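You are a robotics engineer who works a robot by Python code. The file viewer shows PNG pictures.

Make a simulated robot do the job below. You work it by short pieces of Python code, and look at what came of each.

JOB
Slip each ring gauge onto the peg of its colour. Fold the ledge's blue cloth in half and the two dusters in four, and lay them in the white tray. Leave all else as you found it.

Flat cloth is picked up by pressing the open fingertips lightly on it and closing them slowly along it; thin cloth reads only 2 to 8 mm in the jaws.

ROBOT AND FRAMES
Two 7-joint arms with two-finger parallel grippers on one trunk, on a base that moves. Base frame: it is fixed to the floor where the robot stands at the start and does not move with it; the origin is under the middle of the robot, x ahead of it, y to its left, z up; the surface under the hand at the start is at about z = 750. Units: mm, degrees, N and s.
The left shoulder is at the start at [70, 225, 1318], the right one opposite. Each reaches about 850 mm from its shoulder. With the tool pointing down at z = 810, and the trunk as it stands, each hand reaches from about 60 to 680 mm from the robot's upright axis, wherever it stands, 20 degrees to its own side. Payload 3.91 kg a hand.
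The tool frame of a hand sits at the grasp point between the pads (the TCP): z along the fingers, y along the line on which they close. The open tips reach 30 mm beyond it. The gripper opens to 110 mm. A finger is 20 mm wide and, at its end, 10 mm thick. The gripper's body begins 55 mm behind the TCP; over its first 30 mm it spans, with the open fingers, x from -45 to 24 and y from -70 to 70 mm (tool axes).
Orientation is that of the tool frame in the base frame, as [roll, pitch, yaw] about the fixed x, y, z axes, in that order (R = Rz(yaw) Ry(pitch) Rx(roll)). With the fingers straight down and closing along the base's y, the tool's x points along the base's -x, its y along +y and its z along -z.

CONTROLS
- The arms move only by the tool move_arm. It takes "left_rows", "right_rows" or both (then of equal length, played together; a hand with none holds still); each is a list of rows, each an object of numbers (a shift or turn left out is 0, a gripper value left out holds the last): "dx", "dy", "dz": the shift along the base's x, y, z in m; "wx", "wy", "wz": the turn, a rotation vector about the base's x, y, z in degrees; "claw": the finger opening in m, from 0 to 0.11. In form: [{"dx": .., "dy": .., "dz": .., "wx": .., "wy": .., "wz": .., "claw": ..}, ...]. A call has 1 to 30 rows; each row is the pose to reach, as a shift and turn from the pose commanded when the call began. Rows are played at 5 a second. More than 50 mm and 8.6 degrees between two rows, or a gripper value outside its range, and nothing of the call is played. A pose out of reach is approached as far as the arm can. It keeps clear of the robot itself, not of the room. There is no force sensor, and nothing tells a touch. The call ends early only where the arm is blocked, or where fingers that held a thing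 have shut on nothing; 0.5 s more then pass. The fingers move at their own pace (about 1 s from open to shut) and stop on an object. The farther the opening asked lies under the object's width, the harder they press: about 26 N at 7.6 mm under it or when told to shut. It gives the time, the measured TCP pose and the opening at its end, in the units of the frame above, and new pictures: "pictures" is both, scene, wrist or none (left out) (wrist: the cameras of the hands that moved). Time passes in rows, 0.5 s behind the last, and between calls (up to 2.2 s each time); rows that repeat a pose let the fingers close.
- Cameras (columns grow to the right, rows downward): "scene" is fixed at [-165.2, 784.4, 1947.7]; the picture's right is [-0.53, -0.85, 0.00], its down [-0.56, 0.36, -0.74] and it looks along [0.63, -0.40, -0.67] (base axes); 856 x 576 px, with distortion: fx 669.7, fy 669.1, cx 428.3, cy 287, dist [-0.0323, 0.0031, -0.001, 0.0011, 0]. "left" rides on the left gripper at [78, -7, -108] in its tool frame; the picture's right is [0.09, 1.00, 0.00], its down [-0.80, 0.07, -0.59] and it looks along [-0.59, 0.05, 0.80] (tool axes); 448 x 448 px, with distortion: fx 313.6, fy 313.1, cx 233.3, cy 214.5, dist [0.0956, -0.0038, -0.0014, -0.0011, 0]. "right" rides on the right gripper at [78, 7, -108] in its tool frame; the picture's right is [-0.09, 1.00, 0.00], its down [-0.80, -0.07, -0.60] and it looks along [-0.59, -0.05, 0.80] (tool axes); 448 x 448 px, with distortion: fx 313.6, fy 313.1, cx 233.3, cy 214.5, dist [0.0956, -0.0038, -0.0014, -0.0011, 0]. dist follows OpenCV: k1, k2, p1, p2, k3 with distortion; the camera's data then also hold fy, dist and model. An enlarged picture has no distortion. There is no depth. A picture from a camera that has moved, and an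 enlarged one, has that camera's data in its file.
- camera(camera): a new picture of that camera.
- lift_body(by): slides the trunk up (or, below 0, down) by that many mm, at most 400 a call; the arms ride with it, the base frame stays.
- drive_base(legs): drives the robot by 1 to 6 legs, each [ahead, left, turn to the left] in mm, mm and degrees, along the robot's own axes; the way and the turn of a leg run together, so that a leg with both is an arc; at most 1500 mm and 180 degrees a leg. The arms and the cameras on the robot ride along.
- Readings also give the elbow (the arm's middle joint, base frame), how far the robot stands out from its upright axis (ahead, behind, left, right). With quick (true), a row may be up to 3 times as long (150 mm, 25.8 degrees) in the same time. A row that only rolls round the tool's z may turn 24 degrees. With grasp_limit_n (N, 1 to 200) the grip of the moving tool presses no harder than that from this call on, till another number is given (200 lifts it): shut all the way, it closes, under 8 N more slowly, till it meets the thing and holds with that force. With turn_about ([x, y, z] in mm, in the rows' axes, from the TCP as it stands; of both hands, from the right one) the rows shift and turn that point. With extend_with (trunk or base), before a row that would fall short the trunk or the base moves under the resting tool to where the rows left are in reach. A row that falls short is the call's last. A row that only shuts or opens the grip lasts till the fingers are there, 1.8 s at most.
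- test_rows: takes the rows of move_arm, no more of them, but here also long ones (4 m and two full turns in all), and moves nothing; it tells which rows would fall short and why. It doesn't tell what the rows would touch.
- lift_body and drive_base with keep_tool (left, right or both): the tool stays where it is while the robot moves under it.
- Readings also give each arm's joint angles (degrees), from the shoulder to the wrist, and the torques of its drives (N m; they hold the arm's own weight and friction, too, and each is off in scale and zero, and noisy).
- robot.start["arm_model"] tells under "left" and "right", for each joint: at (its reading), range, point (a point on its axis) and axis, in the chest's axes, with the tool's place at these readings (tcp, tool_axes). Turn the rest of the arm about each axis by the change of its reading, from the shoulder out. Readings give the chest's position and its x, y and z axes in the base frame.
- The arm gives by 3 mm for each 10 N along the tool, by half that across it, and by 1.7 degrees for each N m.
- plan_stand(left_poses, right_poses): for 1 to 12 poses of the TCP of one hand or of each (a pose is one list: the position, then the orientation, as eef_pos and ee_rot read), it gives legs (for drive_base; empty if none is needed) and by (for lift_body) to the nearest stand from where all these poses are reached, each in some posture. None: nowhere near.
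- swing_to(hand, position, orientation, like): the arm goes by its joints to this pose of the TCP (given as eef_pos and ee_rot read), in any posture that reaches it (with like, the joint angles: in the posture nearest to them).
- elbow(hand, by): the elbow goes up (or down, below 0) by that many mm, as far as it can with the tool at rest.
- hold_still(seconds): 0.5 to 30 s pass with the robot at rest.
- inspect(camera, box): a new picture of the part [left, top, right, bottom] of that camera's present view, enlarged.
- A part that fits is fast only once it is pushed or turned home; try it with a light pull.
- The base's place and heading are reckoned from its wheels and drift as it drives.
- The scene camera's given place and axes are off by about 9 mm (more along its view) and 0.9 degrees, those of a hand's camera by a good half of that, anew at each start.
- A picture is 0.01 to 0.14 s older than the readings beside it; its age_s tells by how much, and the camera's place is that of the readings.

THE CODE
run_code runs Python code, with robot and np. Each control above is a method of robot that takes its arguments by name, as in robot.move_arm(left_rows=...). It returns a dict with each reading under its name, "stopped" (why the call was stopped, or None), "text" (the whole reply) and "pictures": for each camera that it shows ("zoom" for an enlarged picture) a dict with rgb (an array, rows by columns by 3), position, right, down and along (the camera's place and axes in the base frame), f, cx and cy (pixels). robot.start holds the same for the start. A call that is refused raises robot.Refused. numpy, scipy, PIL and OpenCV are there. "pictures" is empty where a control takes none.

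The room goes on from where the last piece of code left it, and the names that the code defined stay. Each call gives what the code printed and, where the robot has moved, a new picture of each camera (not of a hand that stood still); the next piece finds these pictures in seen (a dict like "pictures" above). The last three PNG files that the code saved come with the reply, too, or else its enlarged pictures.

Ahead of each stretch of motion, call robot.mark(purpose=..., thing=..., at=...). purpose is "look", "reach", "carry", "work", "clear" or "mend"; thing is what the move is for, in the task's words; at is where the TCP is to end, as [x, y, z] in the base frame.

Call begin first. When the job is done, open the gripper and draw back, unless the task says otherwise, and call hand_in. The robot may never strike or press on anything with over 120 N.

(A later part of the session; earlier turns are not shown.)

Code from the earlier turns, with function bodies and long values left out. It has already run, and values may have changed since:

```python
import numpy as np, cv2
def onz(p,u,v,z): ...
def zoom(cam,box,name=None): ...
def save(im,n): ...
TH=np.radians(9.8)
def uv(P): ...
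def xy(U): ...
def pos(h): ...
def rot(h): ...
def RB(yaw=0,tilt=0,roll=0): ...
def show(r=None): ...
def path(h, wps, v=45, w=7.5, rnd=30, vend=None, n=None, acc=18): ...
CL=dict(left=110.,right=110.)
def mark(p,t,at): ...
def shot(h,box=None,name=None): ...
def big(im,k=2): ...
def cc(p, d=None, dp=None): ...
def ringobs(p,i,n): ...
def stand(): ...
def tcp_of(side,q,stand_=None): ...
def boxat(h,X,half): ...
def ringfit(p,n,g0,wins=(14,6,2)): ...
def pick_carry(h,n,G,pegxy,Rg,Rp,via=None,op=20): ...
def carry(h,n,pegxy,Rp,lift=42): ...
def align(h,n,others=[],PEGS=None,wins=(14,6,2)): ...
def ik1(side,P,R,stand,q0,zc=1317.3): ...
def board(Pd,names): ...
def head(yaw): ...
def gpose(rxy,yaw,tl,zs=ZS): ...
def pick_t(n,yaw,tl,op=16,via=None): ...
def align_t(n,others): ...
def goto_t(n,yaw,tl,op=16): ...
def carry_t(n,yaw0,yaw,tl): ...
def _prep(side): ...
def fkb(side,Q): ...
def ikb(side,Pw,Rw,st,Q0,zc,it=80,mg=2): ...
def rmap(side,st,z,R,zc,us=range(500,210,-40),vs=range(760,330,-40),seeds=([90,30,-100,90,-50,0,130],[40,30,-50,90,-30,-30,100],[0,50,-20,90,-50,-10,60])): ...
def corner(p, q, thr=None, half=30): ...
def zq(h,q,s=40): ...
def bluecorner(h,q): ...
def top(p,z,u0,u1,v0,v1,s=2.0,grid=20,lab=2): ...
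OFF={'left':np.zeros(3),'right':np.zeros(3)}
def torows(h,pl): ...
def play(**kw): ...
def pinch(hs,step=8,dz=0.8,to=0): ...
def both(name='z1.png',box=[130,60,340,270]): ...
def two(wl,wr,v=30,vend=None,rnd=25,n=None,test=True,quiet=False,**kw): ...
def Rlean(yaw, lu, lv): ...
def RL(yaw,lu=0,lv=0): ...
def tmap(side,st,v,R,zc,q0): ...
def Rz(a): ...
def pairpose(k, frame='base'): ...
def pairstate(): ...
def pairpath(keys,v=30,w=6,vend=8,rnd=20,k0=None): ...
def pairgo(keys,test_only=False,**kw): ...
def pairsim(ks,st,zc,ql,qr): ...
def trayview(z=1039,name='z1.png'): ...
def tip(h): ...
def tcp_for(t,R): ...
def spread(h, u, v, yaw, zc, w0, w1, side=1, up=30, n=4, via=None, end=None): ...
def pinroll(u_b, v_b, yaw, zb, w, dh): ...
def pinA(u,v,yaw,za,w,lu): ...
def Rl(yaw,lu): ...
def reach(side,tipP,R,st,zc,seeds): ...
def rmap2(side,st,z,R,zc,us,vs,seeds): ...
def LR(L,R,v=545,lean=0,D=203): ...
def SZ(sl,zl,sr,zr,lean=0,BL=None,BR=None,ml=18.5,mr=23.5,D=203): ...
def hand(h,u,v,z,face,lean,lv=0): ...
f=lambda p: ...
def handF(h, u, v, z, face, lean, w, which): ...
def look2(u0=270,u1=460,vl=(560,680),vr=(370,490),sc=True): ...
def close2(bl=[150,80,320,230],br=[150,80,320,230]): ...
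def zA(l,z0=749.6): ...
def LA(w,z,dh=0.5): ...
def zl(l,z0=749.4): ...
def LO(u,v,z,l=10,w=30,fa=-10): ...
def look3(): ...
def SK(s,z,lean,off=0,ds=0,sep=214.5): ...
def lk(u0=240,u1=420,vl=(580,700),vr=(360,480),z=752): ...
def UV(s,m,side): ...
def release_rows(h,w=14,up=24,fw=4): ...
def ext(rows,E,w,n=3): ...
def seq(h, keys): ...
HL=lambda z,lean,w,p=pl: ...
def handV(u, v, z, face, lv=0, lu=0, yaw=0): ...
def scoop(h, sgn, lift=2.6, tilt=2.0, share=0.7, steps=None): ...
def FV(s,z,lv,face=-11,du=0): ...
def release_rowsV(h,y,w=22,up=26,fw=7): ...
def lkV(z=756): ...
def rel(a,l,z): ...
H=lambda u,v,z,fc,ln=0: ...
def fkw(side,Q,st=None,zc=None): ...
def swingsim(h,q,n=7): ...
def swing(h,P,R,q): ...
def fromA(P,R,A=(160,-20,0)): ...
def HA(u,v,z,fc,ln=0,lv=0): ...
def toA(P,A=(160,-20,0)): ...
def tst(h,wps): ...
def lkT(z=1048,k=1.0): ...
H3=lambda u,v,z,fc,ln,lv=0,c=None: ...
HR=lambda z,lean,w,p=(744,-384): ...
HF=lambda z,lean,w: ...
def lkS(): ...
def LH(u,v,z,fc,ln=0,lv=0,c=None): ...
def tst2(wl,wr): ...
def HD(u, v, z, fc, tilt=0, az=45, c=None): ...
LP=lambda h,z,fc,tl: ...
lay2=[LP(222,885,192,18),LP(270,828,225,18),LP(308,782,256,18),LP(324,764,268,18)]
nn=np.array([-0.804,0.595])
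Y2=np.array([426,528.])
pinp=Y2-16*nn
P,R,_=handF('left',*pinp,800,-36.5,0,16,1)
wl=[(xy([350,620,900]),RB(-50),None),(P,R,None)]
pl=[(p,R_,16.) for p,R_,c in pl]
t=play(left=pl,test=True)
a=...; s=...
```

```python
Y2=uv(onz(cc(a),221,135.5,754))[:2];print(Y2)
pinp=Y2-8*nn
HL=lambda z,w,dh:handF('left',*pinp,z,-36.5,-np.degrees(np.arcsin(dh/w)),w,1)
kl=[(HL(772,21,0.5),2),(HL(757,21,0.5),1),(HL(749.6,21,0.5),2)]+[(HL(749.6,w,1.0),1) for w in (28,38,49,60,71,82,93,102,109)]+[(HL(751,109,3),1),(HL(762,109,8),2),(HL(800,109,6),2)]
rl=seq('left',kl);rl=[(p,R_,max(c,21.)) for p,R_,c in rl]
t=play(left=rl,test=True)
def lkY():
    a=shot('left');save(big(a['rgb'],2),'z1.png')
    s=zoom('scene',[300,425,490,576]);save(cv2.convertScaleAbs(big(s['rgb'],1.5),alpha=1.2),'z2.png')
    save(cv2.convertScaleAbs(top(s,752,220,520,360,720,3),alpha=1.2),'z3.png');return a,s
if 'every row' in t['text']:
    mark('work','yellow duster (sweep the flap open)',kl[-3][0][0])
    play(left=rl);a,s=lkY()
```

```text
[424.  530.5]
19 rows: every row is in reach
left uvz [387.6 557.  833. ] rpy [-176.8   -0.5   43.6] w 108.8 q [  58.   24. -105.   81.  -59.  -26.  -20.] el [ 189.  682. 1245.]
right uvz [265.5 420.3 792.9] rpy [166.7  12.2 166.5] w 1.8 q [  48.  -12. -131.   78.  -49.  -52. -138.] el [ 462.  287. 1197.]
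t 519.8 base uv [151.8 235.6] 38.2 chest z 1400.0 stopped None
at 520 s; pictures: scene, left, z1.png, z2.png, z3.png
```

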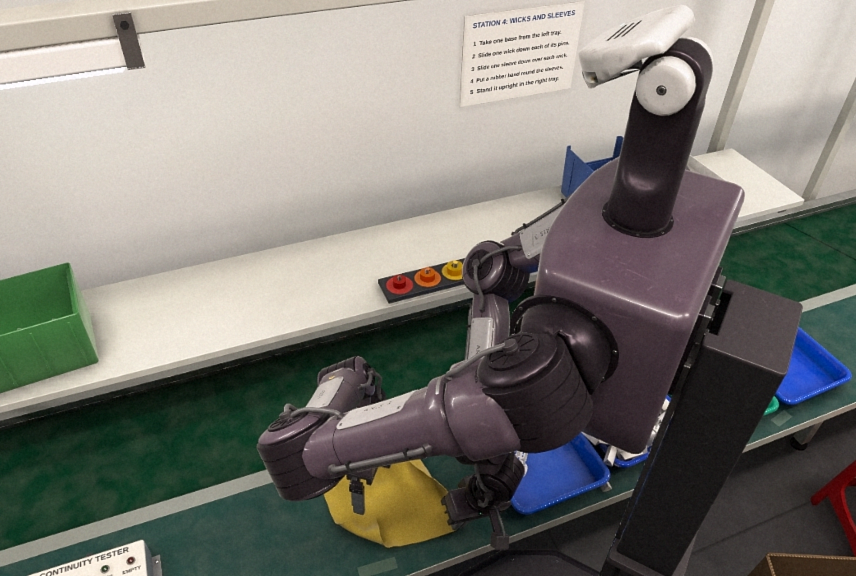

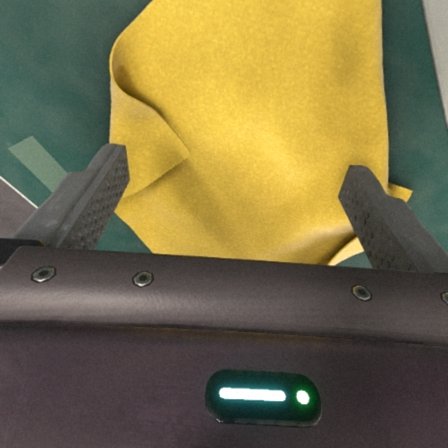

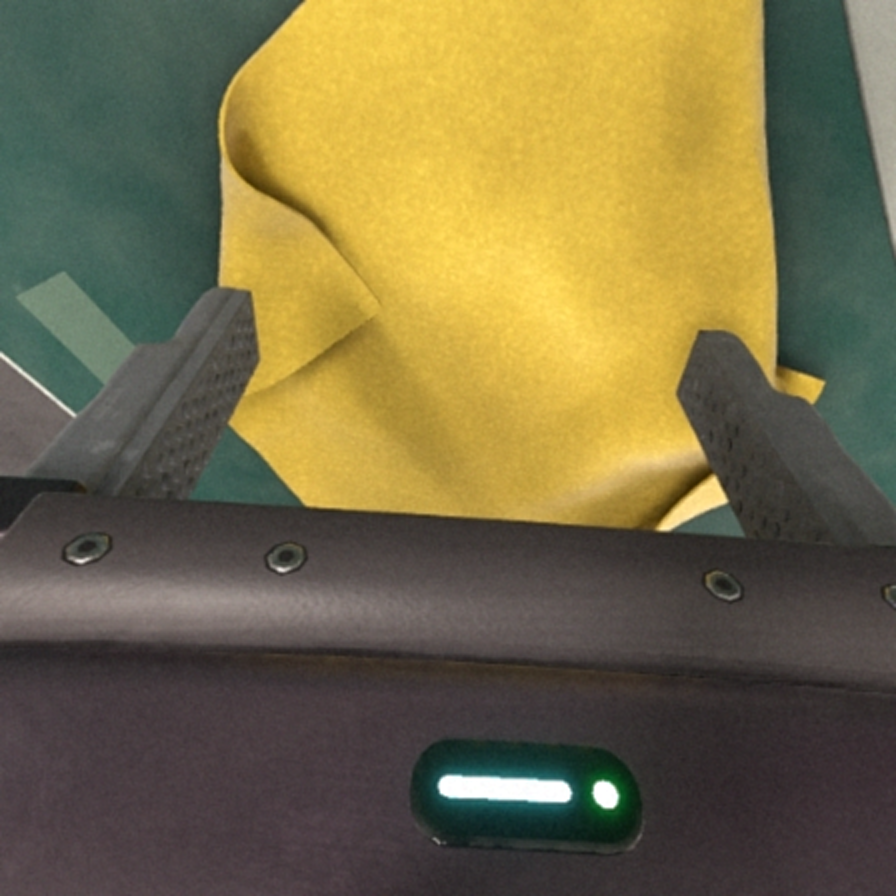

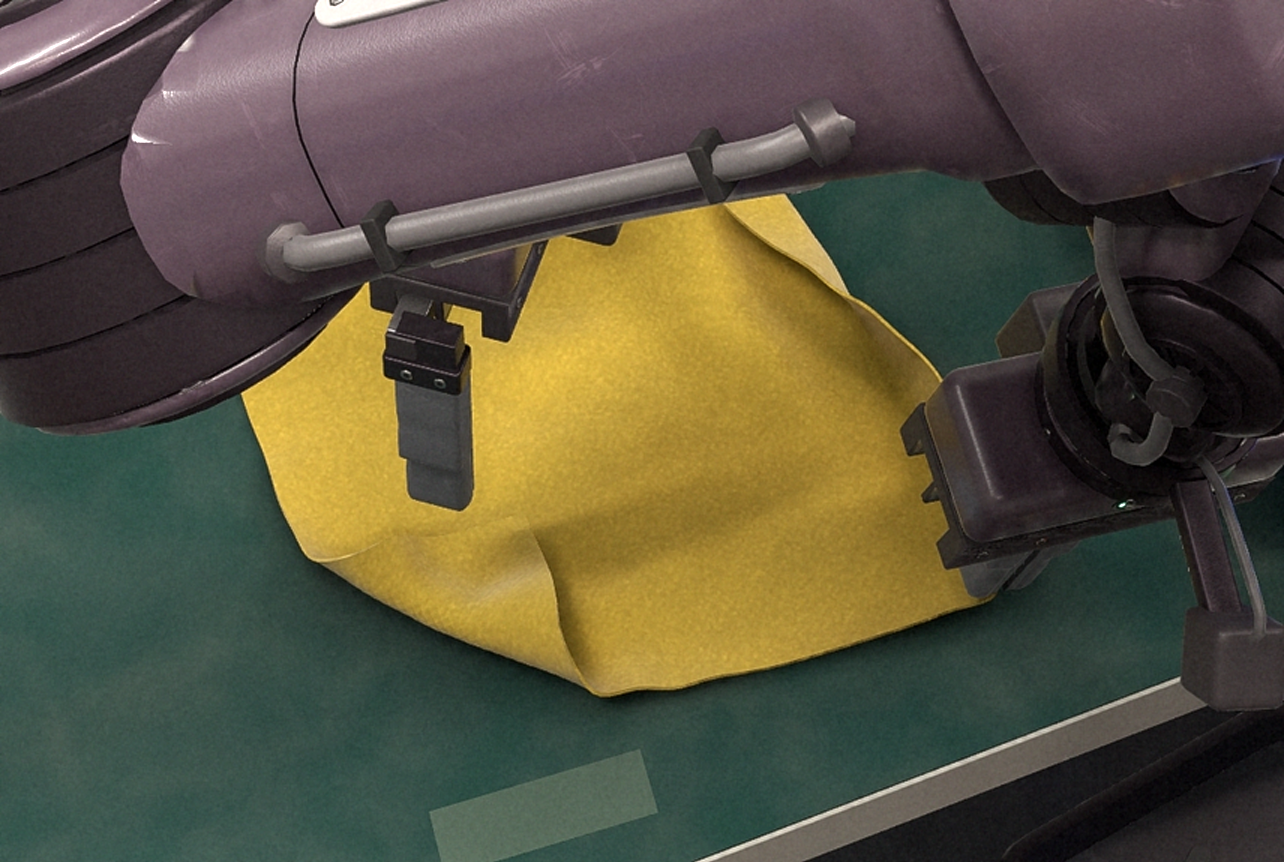

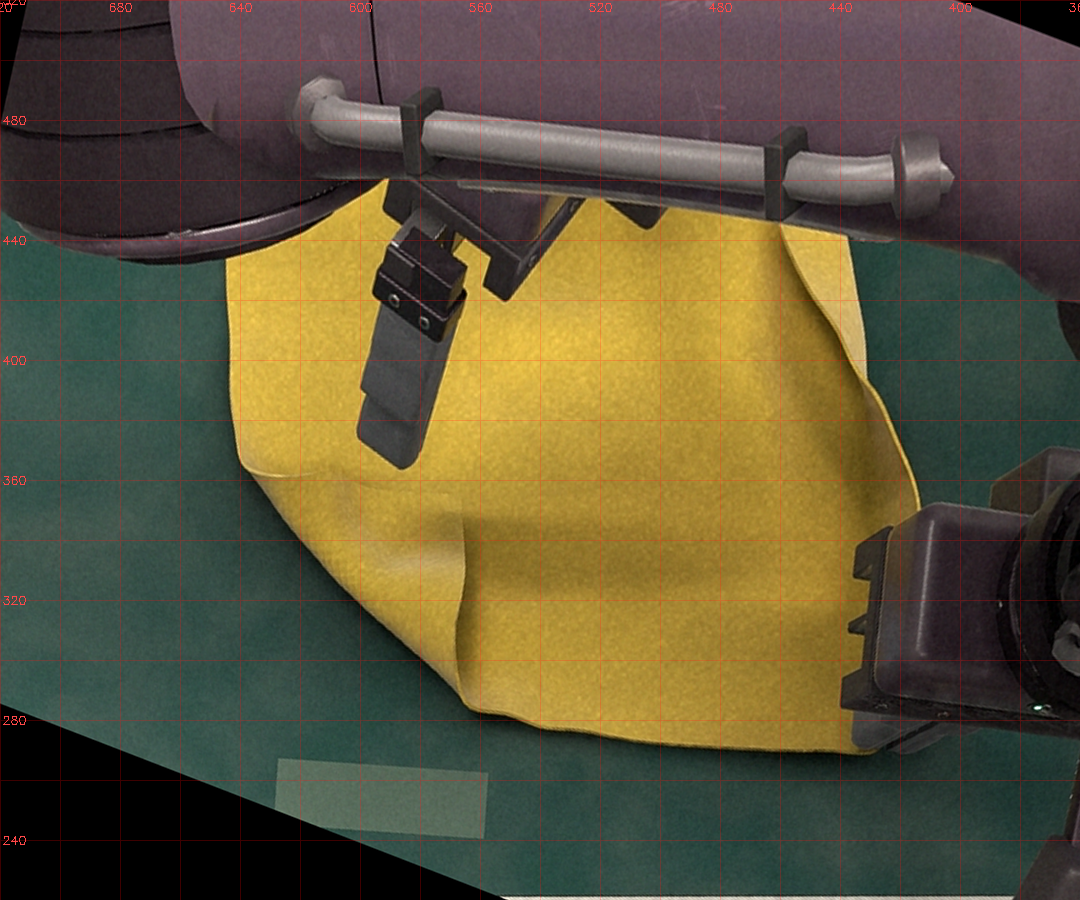

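```python
Y2=uv(onz(cc(a),189.5,155,754))[:2];print(Y2)
nn=np.array([-0.72,0.694]);fc=-44
pinp=Y2-8*nn
HL=lambda z,w,dh,p=None:handF('left',*(pinp if p is None else p),z,fc,-np.degrees(np.arcsin(dh/w)),w,1)
kl=[(HL(790,21,0.5),4),(HL(768,21,0.5),1),(HL(756,21,0.5),1),(HL(749.6,21,0.5),2)]+[(HL(749.6,w,1.0),1) for w in (28,38,49,60,71,82,93,102,109)]+[(HL(751,109,3),1),(HL(757,109,1,pinp+8*nn),1),(HL(765,109,1,pinp+24*nn),1),(HL(800,109,0,pinp+30*nn),2)]
rl=seq('left',kl);rl=[(p,R_,21. if i<8 else c) for i,(p,R_,c) in enumerate(rl)]
P=pos('right').copy();R=rot('right').copy();z=R[:,2]
rr=[(P+[0,0,0.3*i],R,0.) for i in range(8)]
rr+=[(P+[0,0,2.5],R,16.),(P+[0,0,3],R,16.),(P+[0,0,3.5],R,16.),(P-z*10+xy([0,-2,3]),R,16.),(P-z*22+xy([0,-8,3]),R,16.),(P-z*34+xy([4,-18,6]),R,16.)]
rr=[(P,R,0.)]*8+rr[8:]
E=hand('right',330,405,815,268,0)
rr=ext(rr,E,16.,5)
t=play(left=rl,right=rr,test=True)
if 'every row' in t['text']:
    mark('work','yellow duster (sweep the flap open)',kl[-4][0][0])
    play(left=rl,right=rr);a,s=lkY()
    b=shot('right');save(np.hstack([big(a['rgb'],2),big(b['rgb'],2)]),'z1.png')
```

```text
[350.9 565.5]
22 rows: every row is in reach
left uvz [295.4 618.4 830.9] rpy [-179.7    0.1   36.3] w 108.5 q [  60.   44. -112.   94.  -47.  -24.  -37.] el [ 100.  728. 1279.]
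right uvz [330.2 405.2 845.3] rpy [179.8   0.  168.1] w 15.8 q [  56.    5. -116.   90.  -60.  -34. -147.] el [ 545.  242. 1227.]
t 524.7 base uv [151.9 235.6] 38.2 chest z 1400.1 stopped None
at 525 s; pictures: scene, right, left, z2.png, z3.png, z1.png
```

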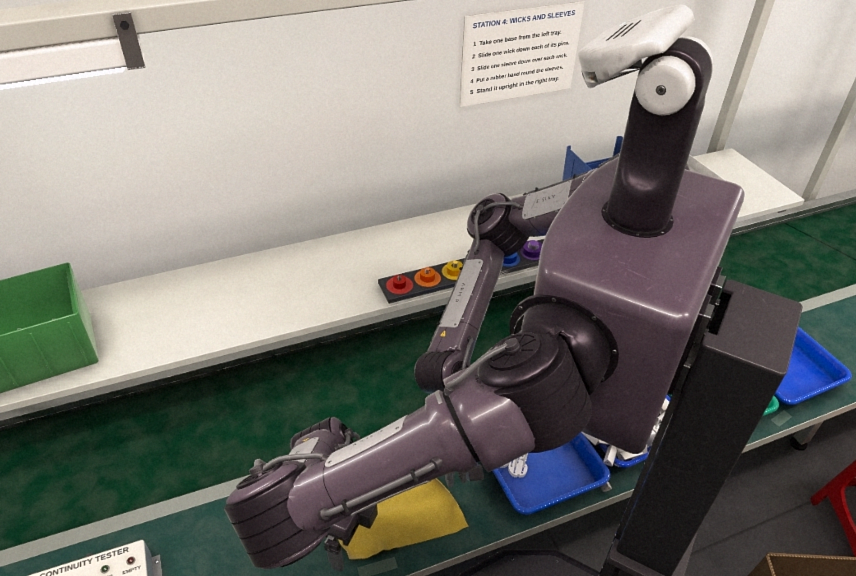

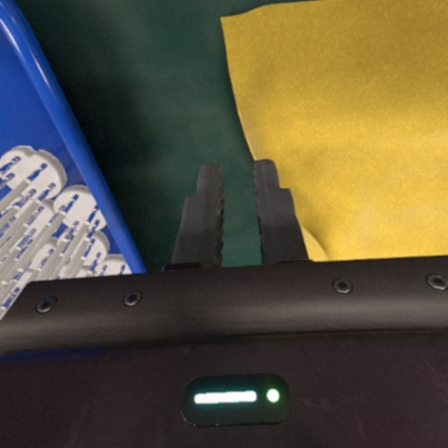

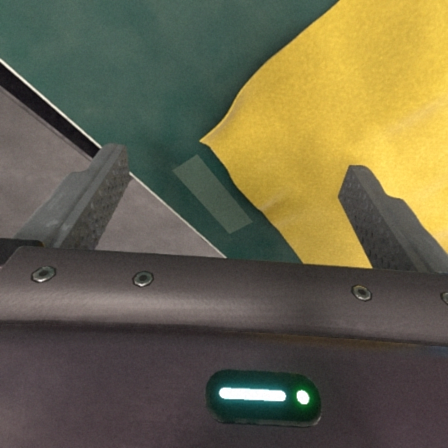

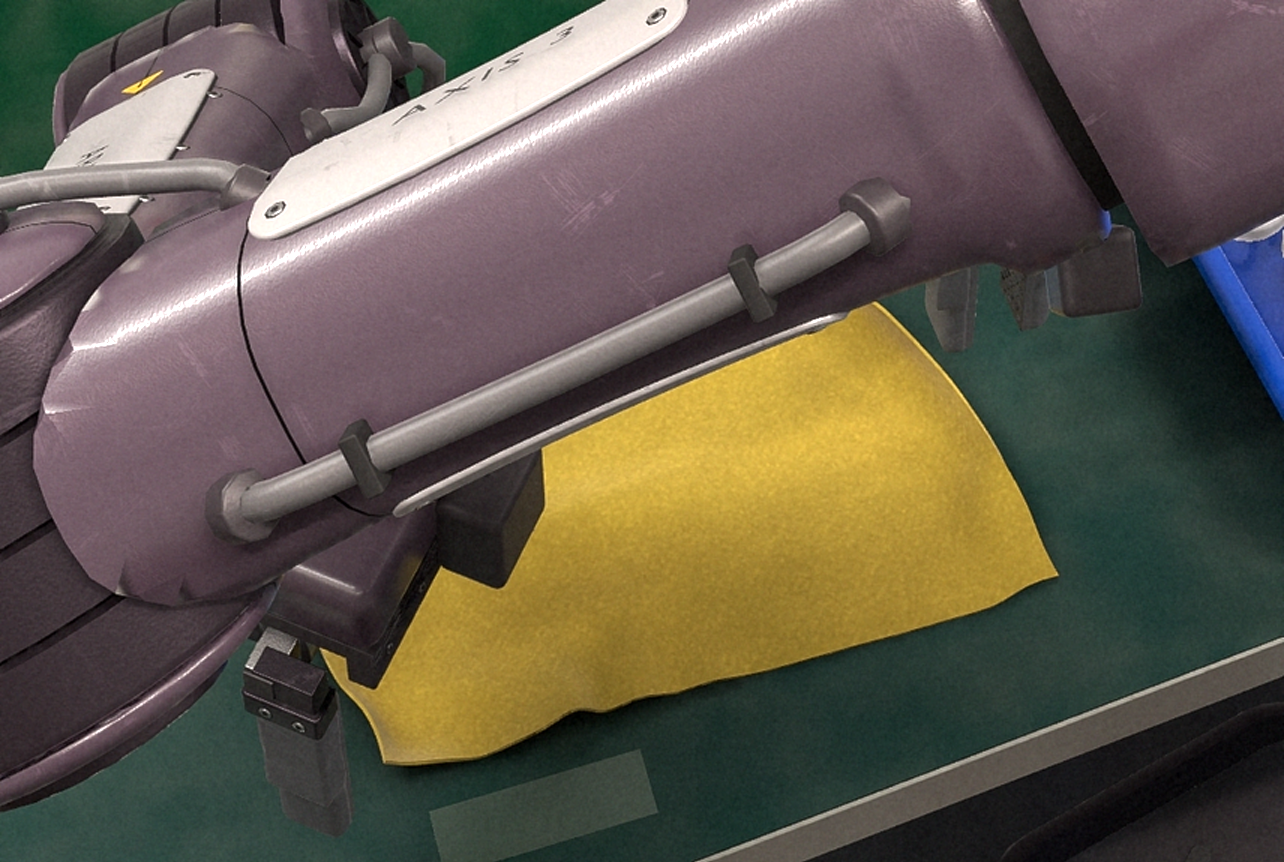

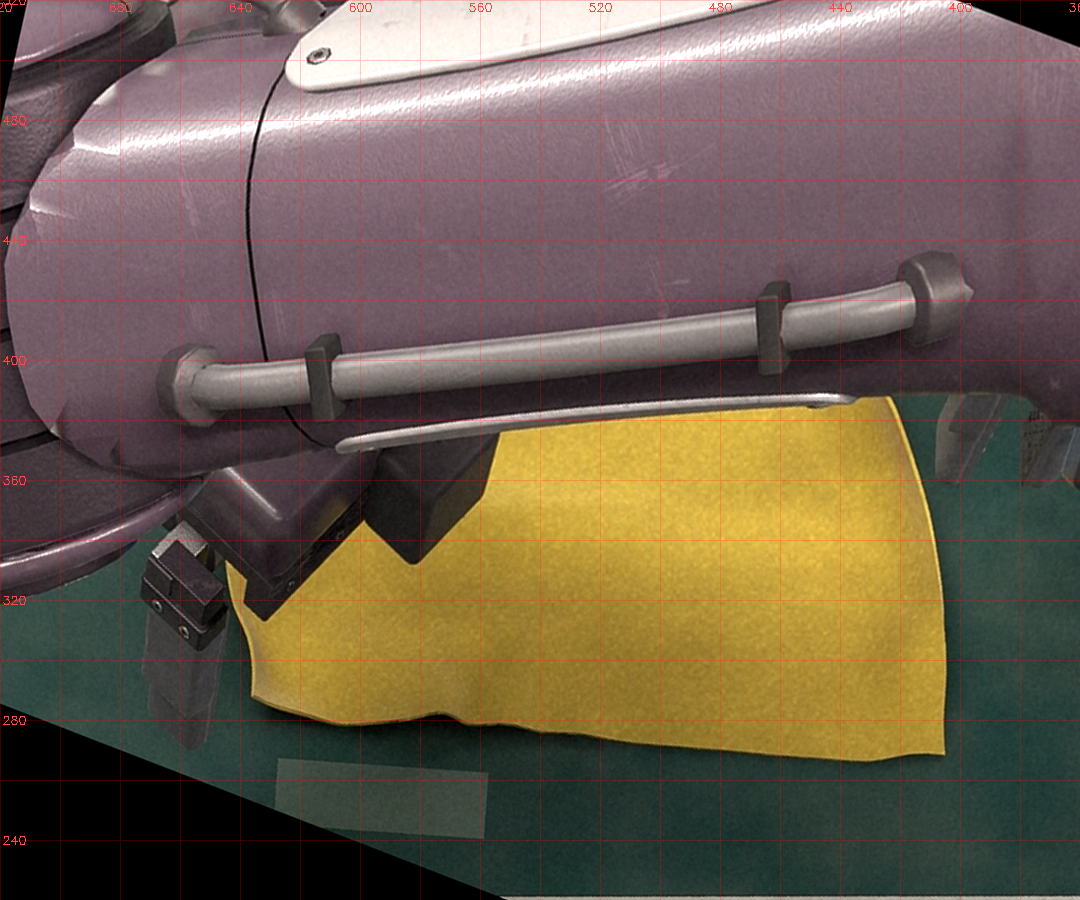

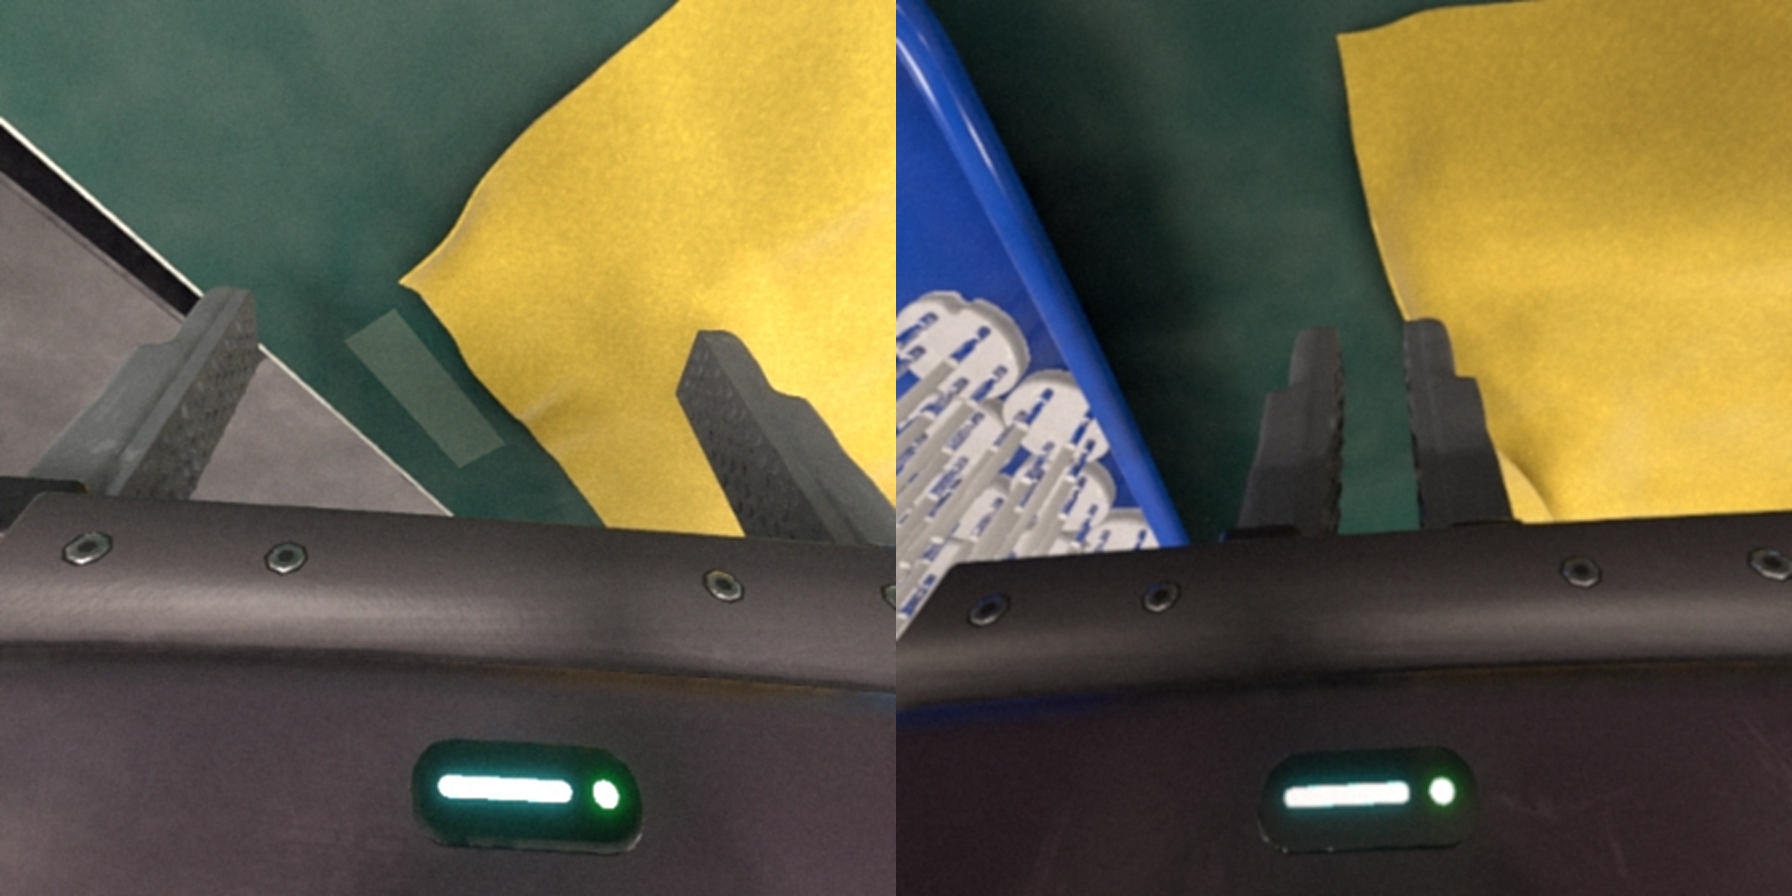

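```python
show()
a=shot('left');b=shot('right');s=zoom('scene',[300,425,490,576])
save(np.hstack([big(a['rgb'],2),big(b['rgb'],2)]),'z1.png')
save(cv2.convertScaleAbs(big(s['rgb'],1.5),alpha=1.2),'z2.png')
save(cv2.convertScaleAbs(top(s,752,220,520,360,720,3),alpha=1.2),'z3.png')
print(OFF,CL,TH)
```

```text
left uvz [295.4 618.4 830.9] rpy [-179.7    0.1   36.3] w 108.5 q [  60.   44. -112.   94.  -47.  -24.  -37.] el [ 100.  728. 1279.]
right uvz [330.2 405.2 845.3] rpy [179.8   0.  168.1] w 15.8 q [  56.    5. -116.   90.  -60.  -34. -147.] el [ 545.  242. 1227.]
t 524.7 base uv [151.9 235.6] 38.2 chest z 1400.1 stopped None
{'left': array([0., 0., 0.]), 'right': array([0., 0., 0.])} {'left': np.float64(109.0), 'right': 16.0} 0.1710422666954443
at 525 s; pictures: z1.png, z2.png, z3.png
```

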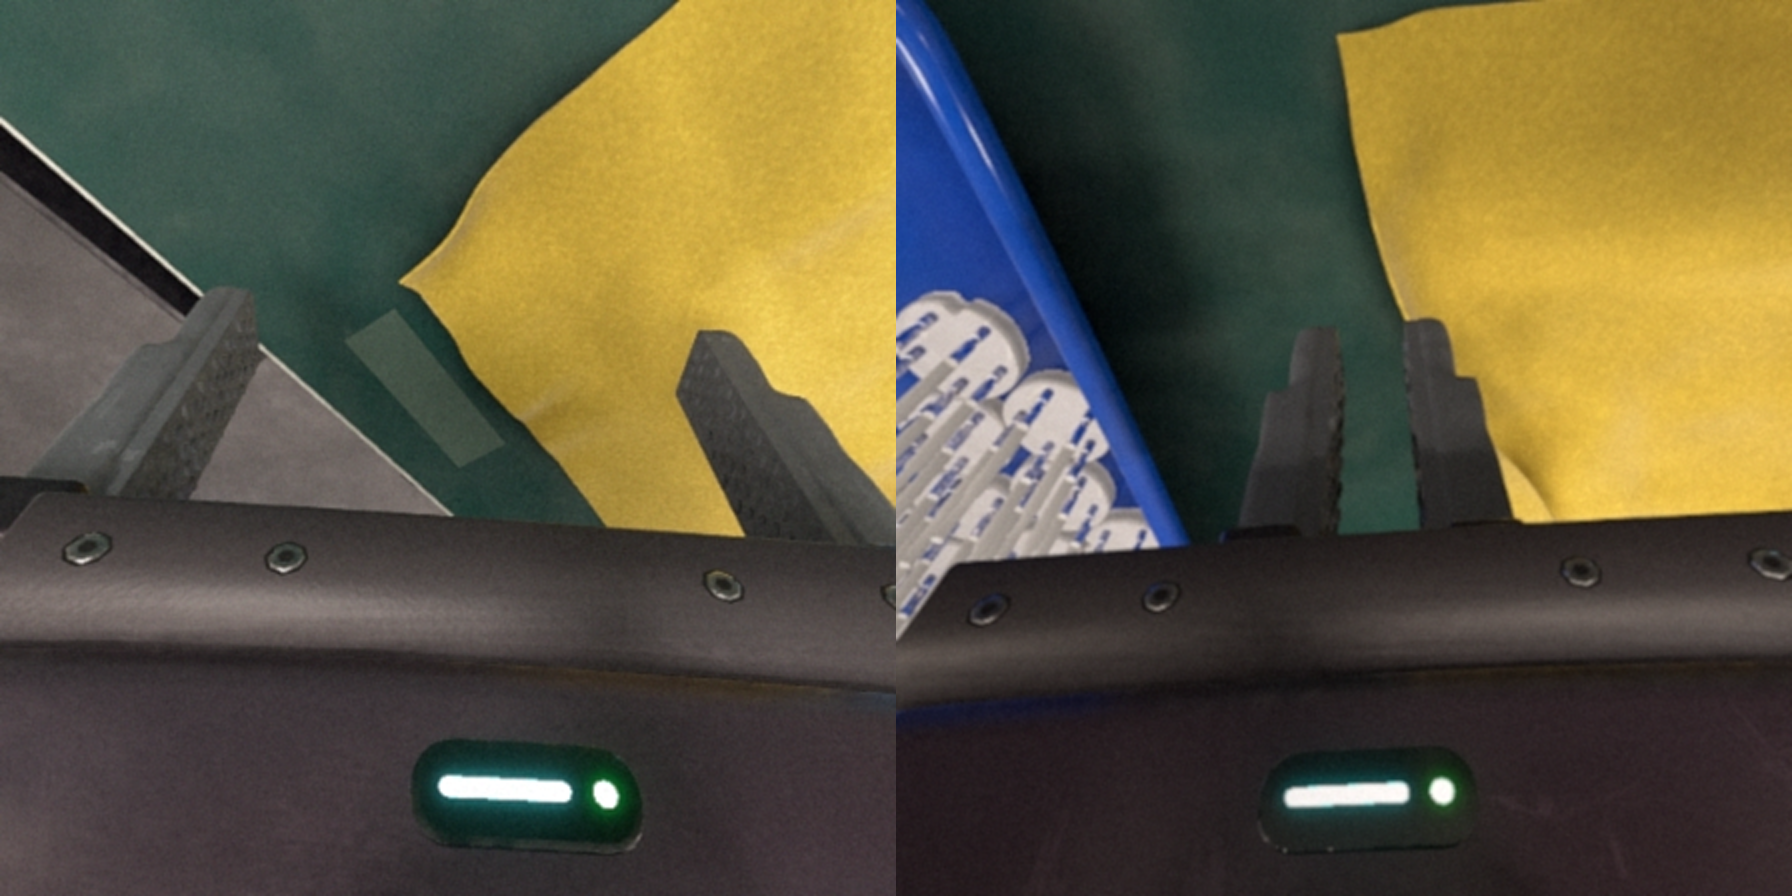

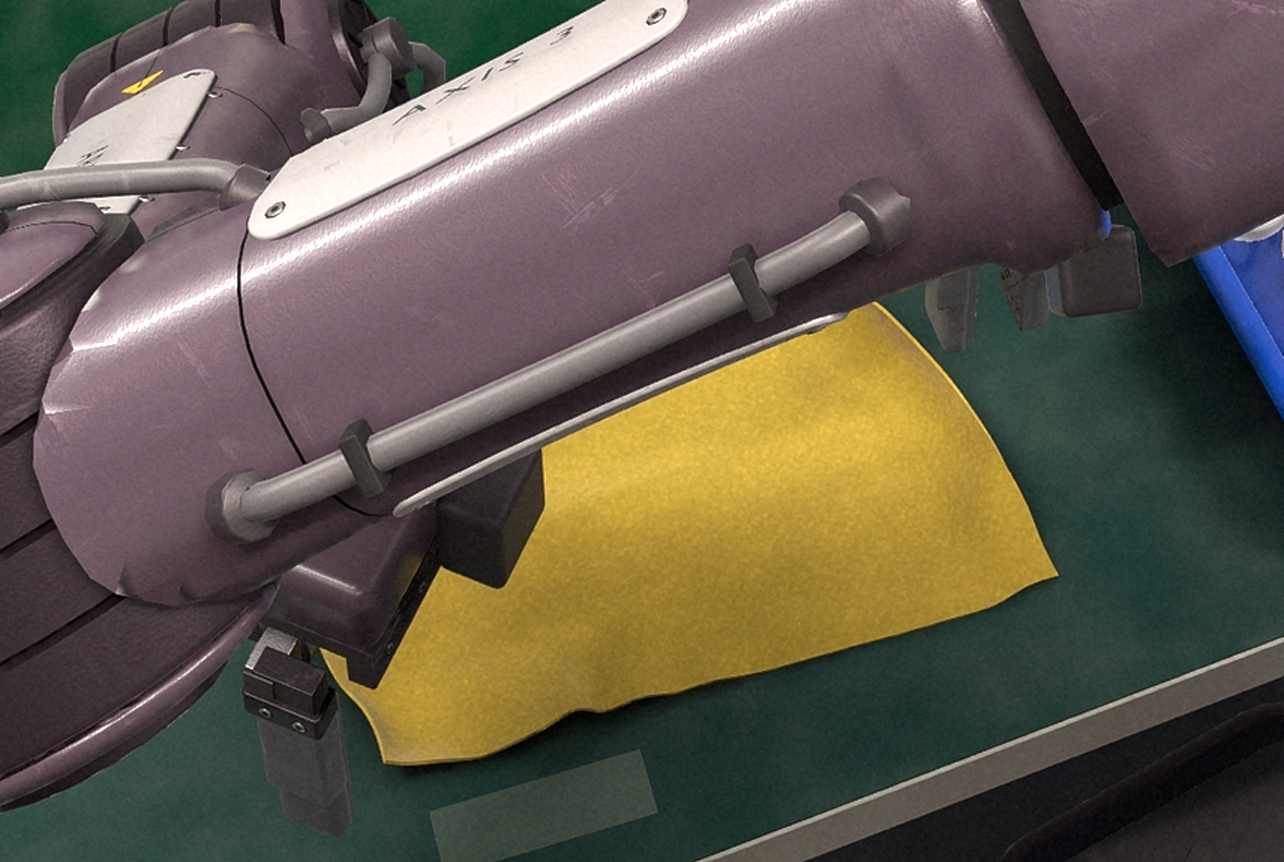

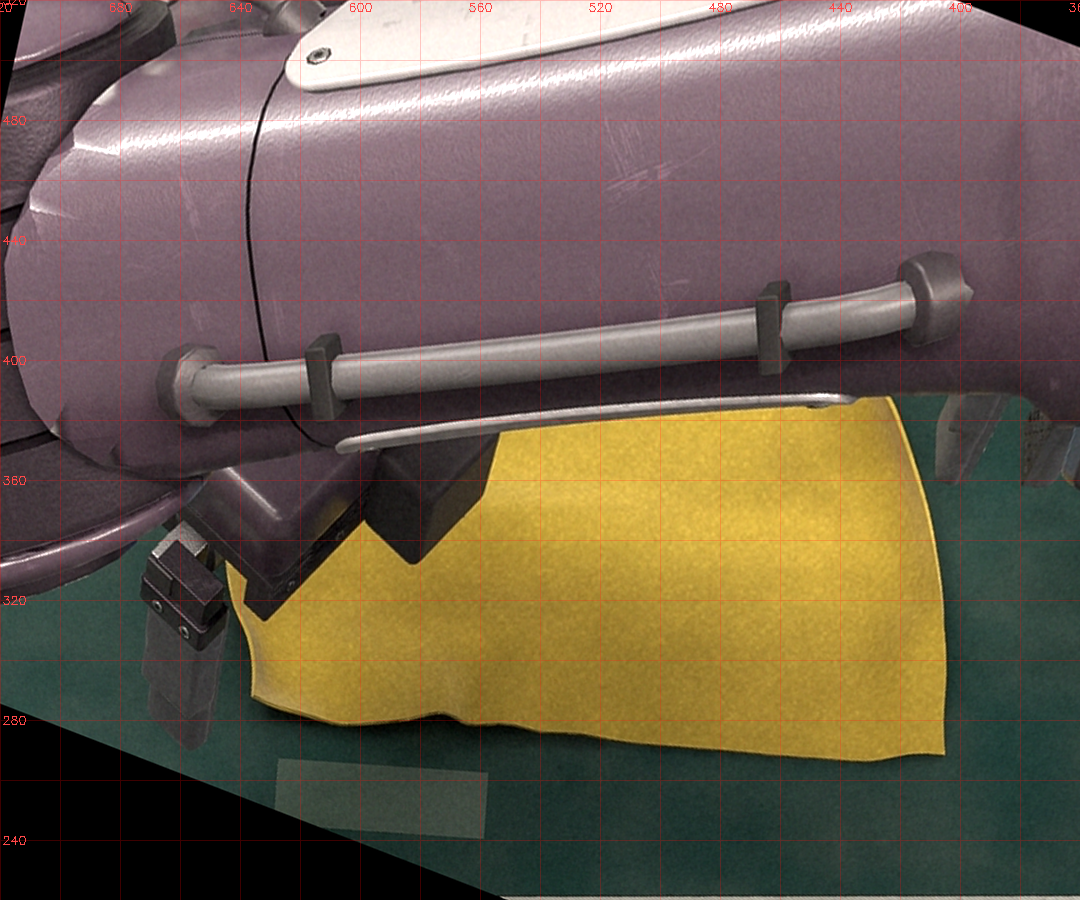

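```python
mark('reach','yellow duster, curled far corner',xy([440,489,780]))
wl=[LH(478,672,812,-10,0,0,34)]
wr=[H3(436,486,806,268,0,0,16)]
r=two(wl,wr,v=40)
show()
a=shot('left');b=shot('right');s=zoom('scene',[300,425,490,576])
save(np.hstack([big(a['rgb'],2),big(b['rgb'],2)]),'z1.png')
save(cv2.convertScaleAbs(big(s['rgb'],1.5),alpha=1.2),'z2.png')
save(cv2.convertScaleAbs(np.hstack([top(a,752,360,540,580,720,4),top(b,752,360,540,380,560,4)]),alpha=1.2),'z3.png')
```

```text
7 rows: every row is in reach
left uvz [479.4 672.2 840.9] rpy [179.9   0.2  70.1] w 34.0 q [ 60.  16. -98.  48. -59. -11. -17.] el [ 229.  662. 1254.]
right uvz [436.1 486.2 835.7] rpy [-180.    -0.1  168.2] w 15.8 q [  62.    2. -114.   69.  -57.  -18. -162.] el [ 547.  265. 1252.]
t 526.6 base uv [151.9 235.6] 38.2 chest z 1400.1 stopped None
left uvz [479.4 672.2 840.9] rpy [179.9   0.2  70.1] w 34.0 q [ 60.  16. -98.  48. -59. -11. -17.] el [ 229.  662. 1254.]
right uvz [436.1 486.2 835.7] rpy [-180.    -0.1  168.2] w 15.8 q [  62.    2. -114.   69.  -57.  -18. -162.] el [ 547.  265. 1252.]
t 526.6 base uv [151.9 235.6] 38.2 chest z 1400.1 stopped None
at 527 s; pictures: scene, right, left, z1.png, z2.png, z3.png
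```

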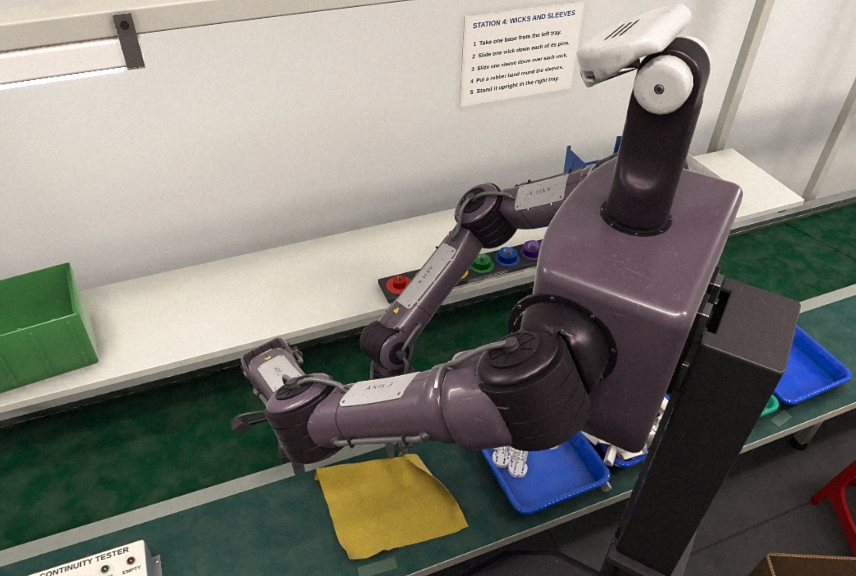

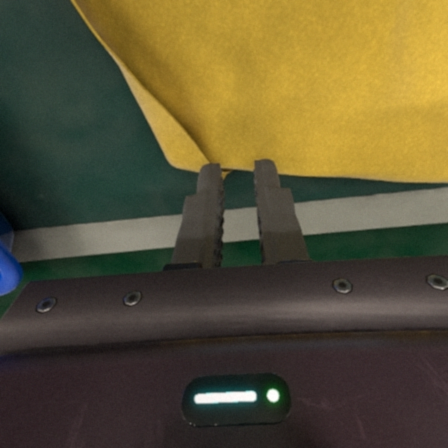

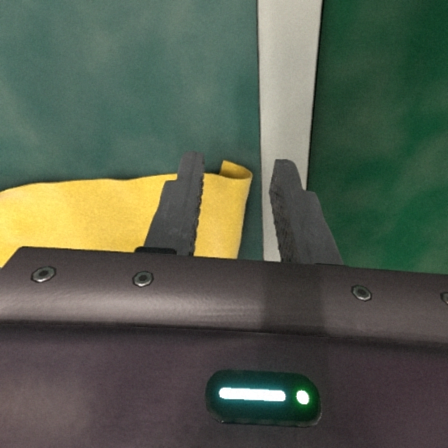

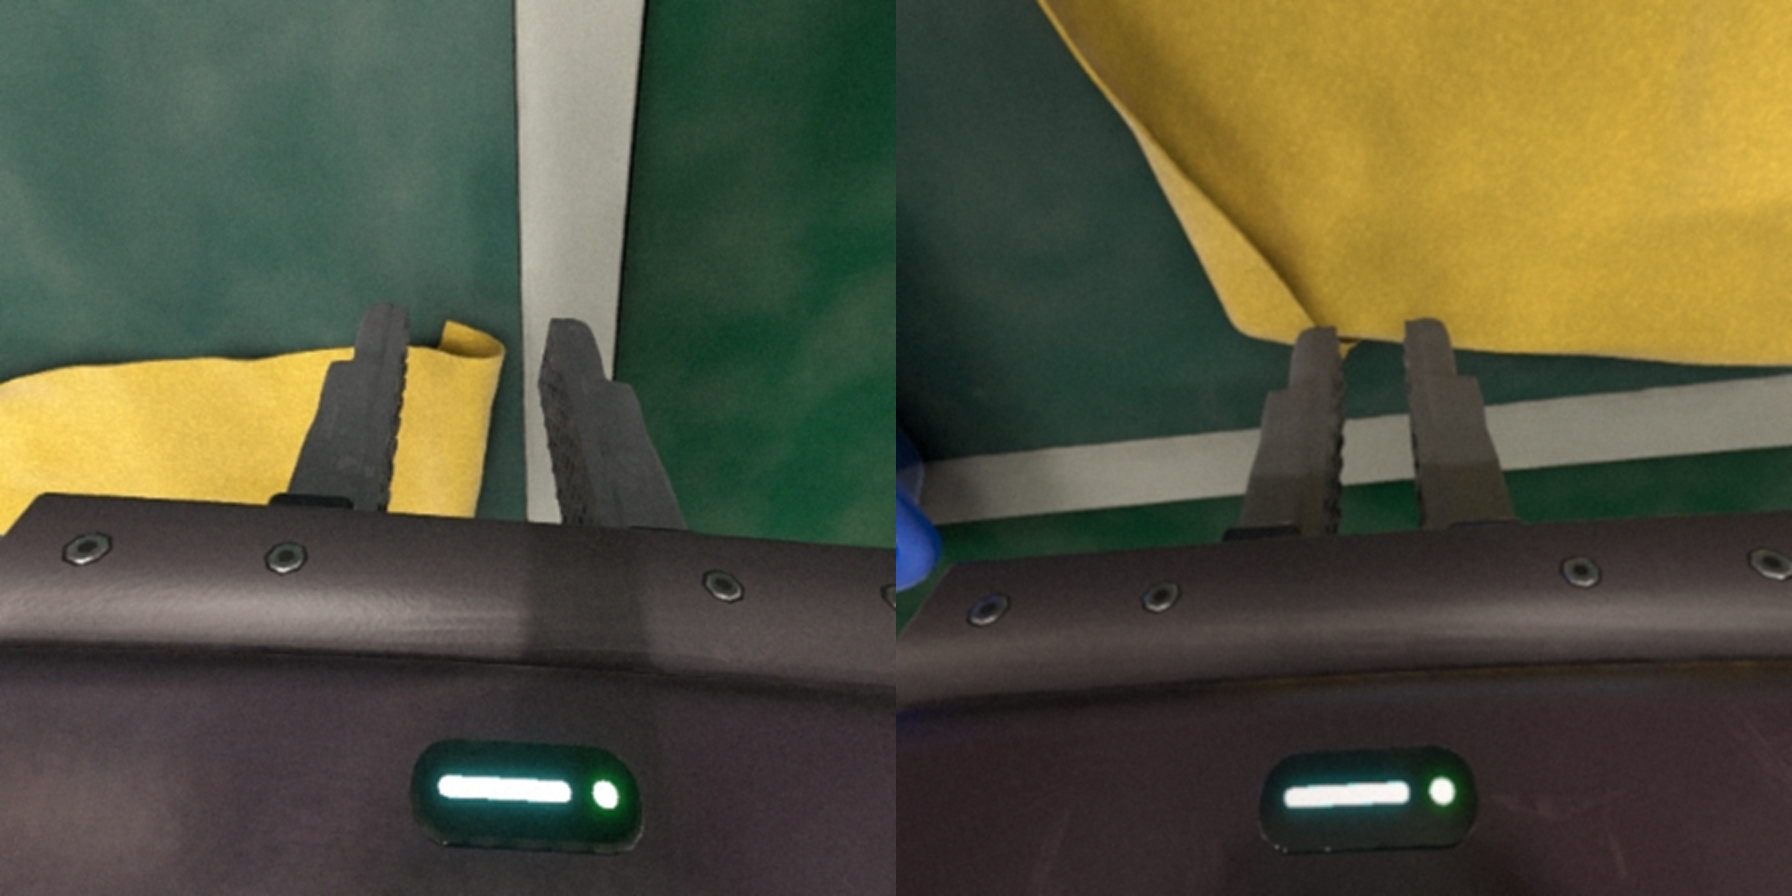

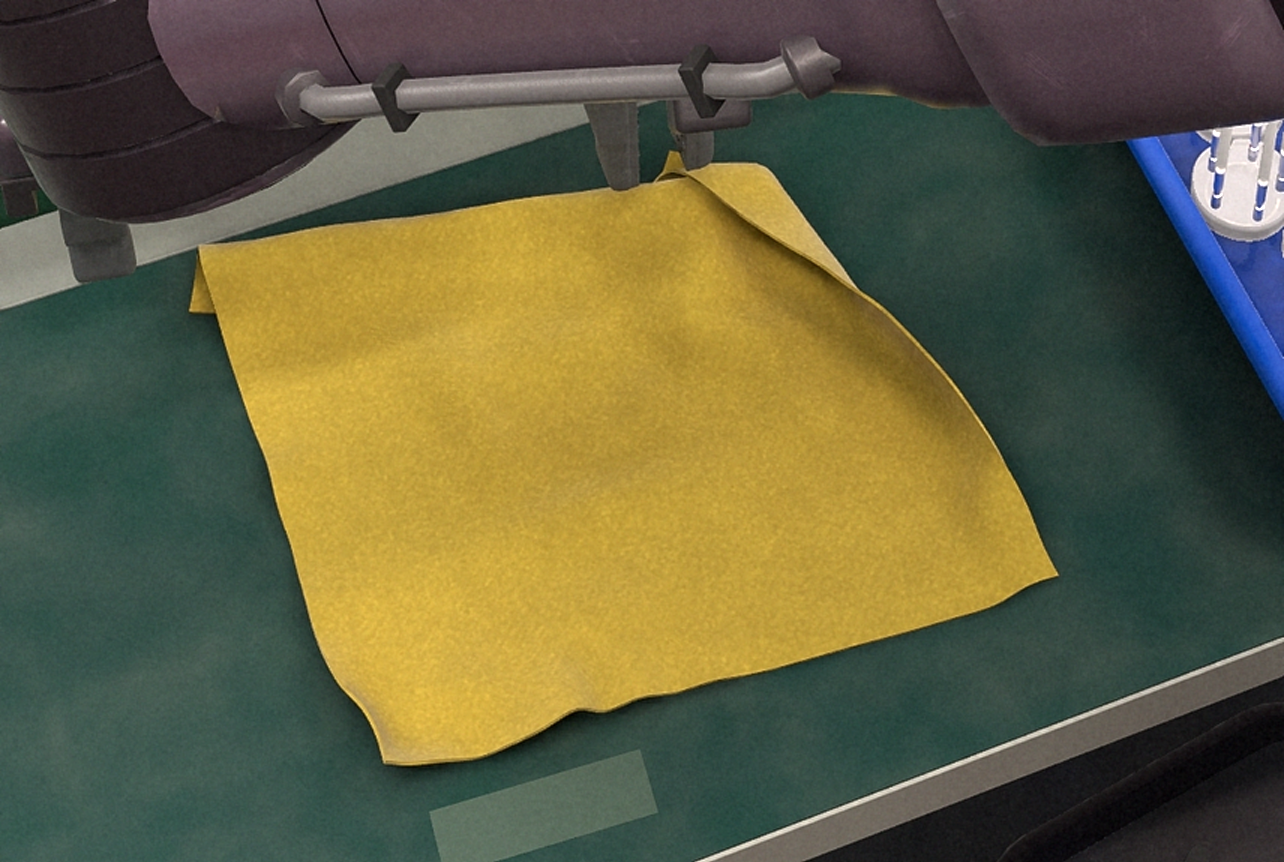

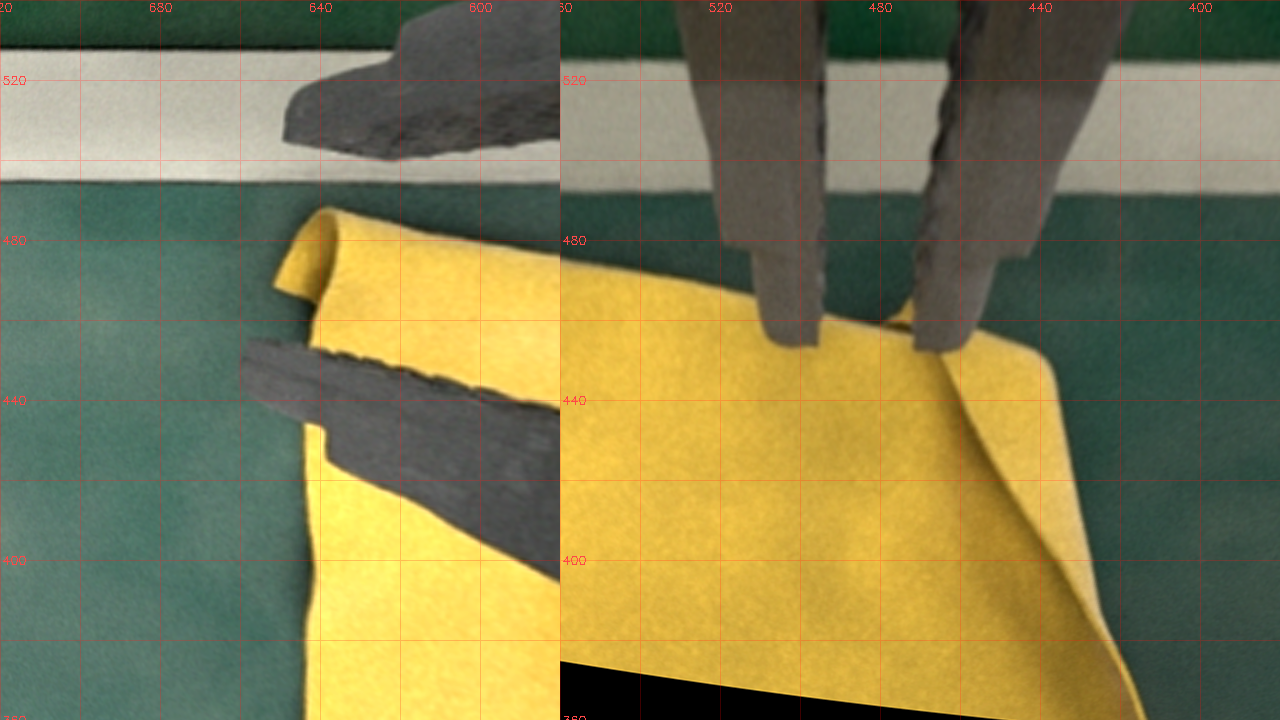

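```python
FLIP=True
def pairpose(k,frame='base'):
    u,v,z,a,sep,lu,lvl,lvr=k[:8];dz=k[8] if len(k)>8 else 0;out=[]
    for s,yaw,lv in[(1,-90,lvl),(-1,-90 if FLIP else 90,lvr)]:
        R=Rz(a)@Rlean(yaw,lu,lv);tip=np.array([u,v,z+s*dz/2])+Rz(a)@[0,s*sep/2,0];P=tip-30*R[:,2]
        out.append((xy(P),Rz(-9.8)@R) if frame=='base' else (P,R))
    return out
ks=[[300,520,800,-5,205,0,0,0],[300,520,750,-5,205,0,0,0],[260,523,775,-5,205,15,0,0],[200,528,790,-5,205,25,0,0],[230,526,840,-5,205,10,0,0],[300,520,850,-5,205,-8,0,0],[360,515,810,-5,205,-20,0,0],[395,512,762,-5,205,-24,0,0]]
pp=[pairpose(k) for k in ks]
mid=H3(360,450,820,223,0,0,30)
print(tst2([LH(400,650,812,-8)]+[(*p[0],None) for p in pp],[mid]+[(*p[1],None) for p in pp]))
am=robot.start['arm_model']['right']
print(am)
```

```text
right hand would fall short: row 4, 5 (row 4: the arm would meet the robot's body; short by 7.0 mm and 2.0 degrees; another posture of the arm reaches the last pose; with extend_with the robot looks for a place from which the rows are in reach)
{'at': [135.99, 21.4, -118.74, 87.79, -83.69, 42.14, 147.74], 'range': [[-66.0, 170.0], [-23.0, 147.0], [-147.0, 147.0], [2.0, 144.0], [-84.0, 84.0], [-115.0, 115.0], [-172.0, 172.0]], 'point': [[65.4, -157.5, 0.1], [65.4, -227.5, 0.0], [123.4, -260.5, 60.4], [270.2, -321.0, 199.3], [451.6, -100.4, 191.6], [494.6, -127.1, 136.2], [495.0, -126.9, 81.2]], 'axis': [[0.0, -1.0, -0.0019], [0.7216, 0.0013, -0.6923], [0.6446, -0.3661, 0.6712], [-0.5113, 0.4463, 0.7345], [0.6222, -0.3973, 0.6746], [0.5331, 0.846, 0.0066], [0.0077, 0.003, -1.0]], 'slides': [False, False, False, False, False, False, False], 'tcp': [496.0, -126.5, -53.8], 'tool_axes': [[-1.0, -0.0008, -0.0077], [-0.0008, 1.0, 0.003], [0.0077, 0.003, -1.0]]}
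at 527 s; pictures: scene
```

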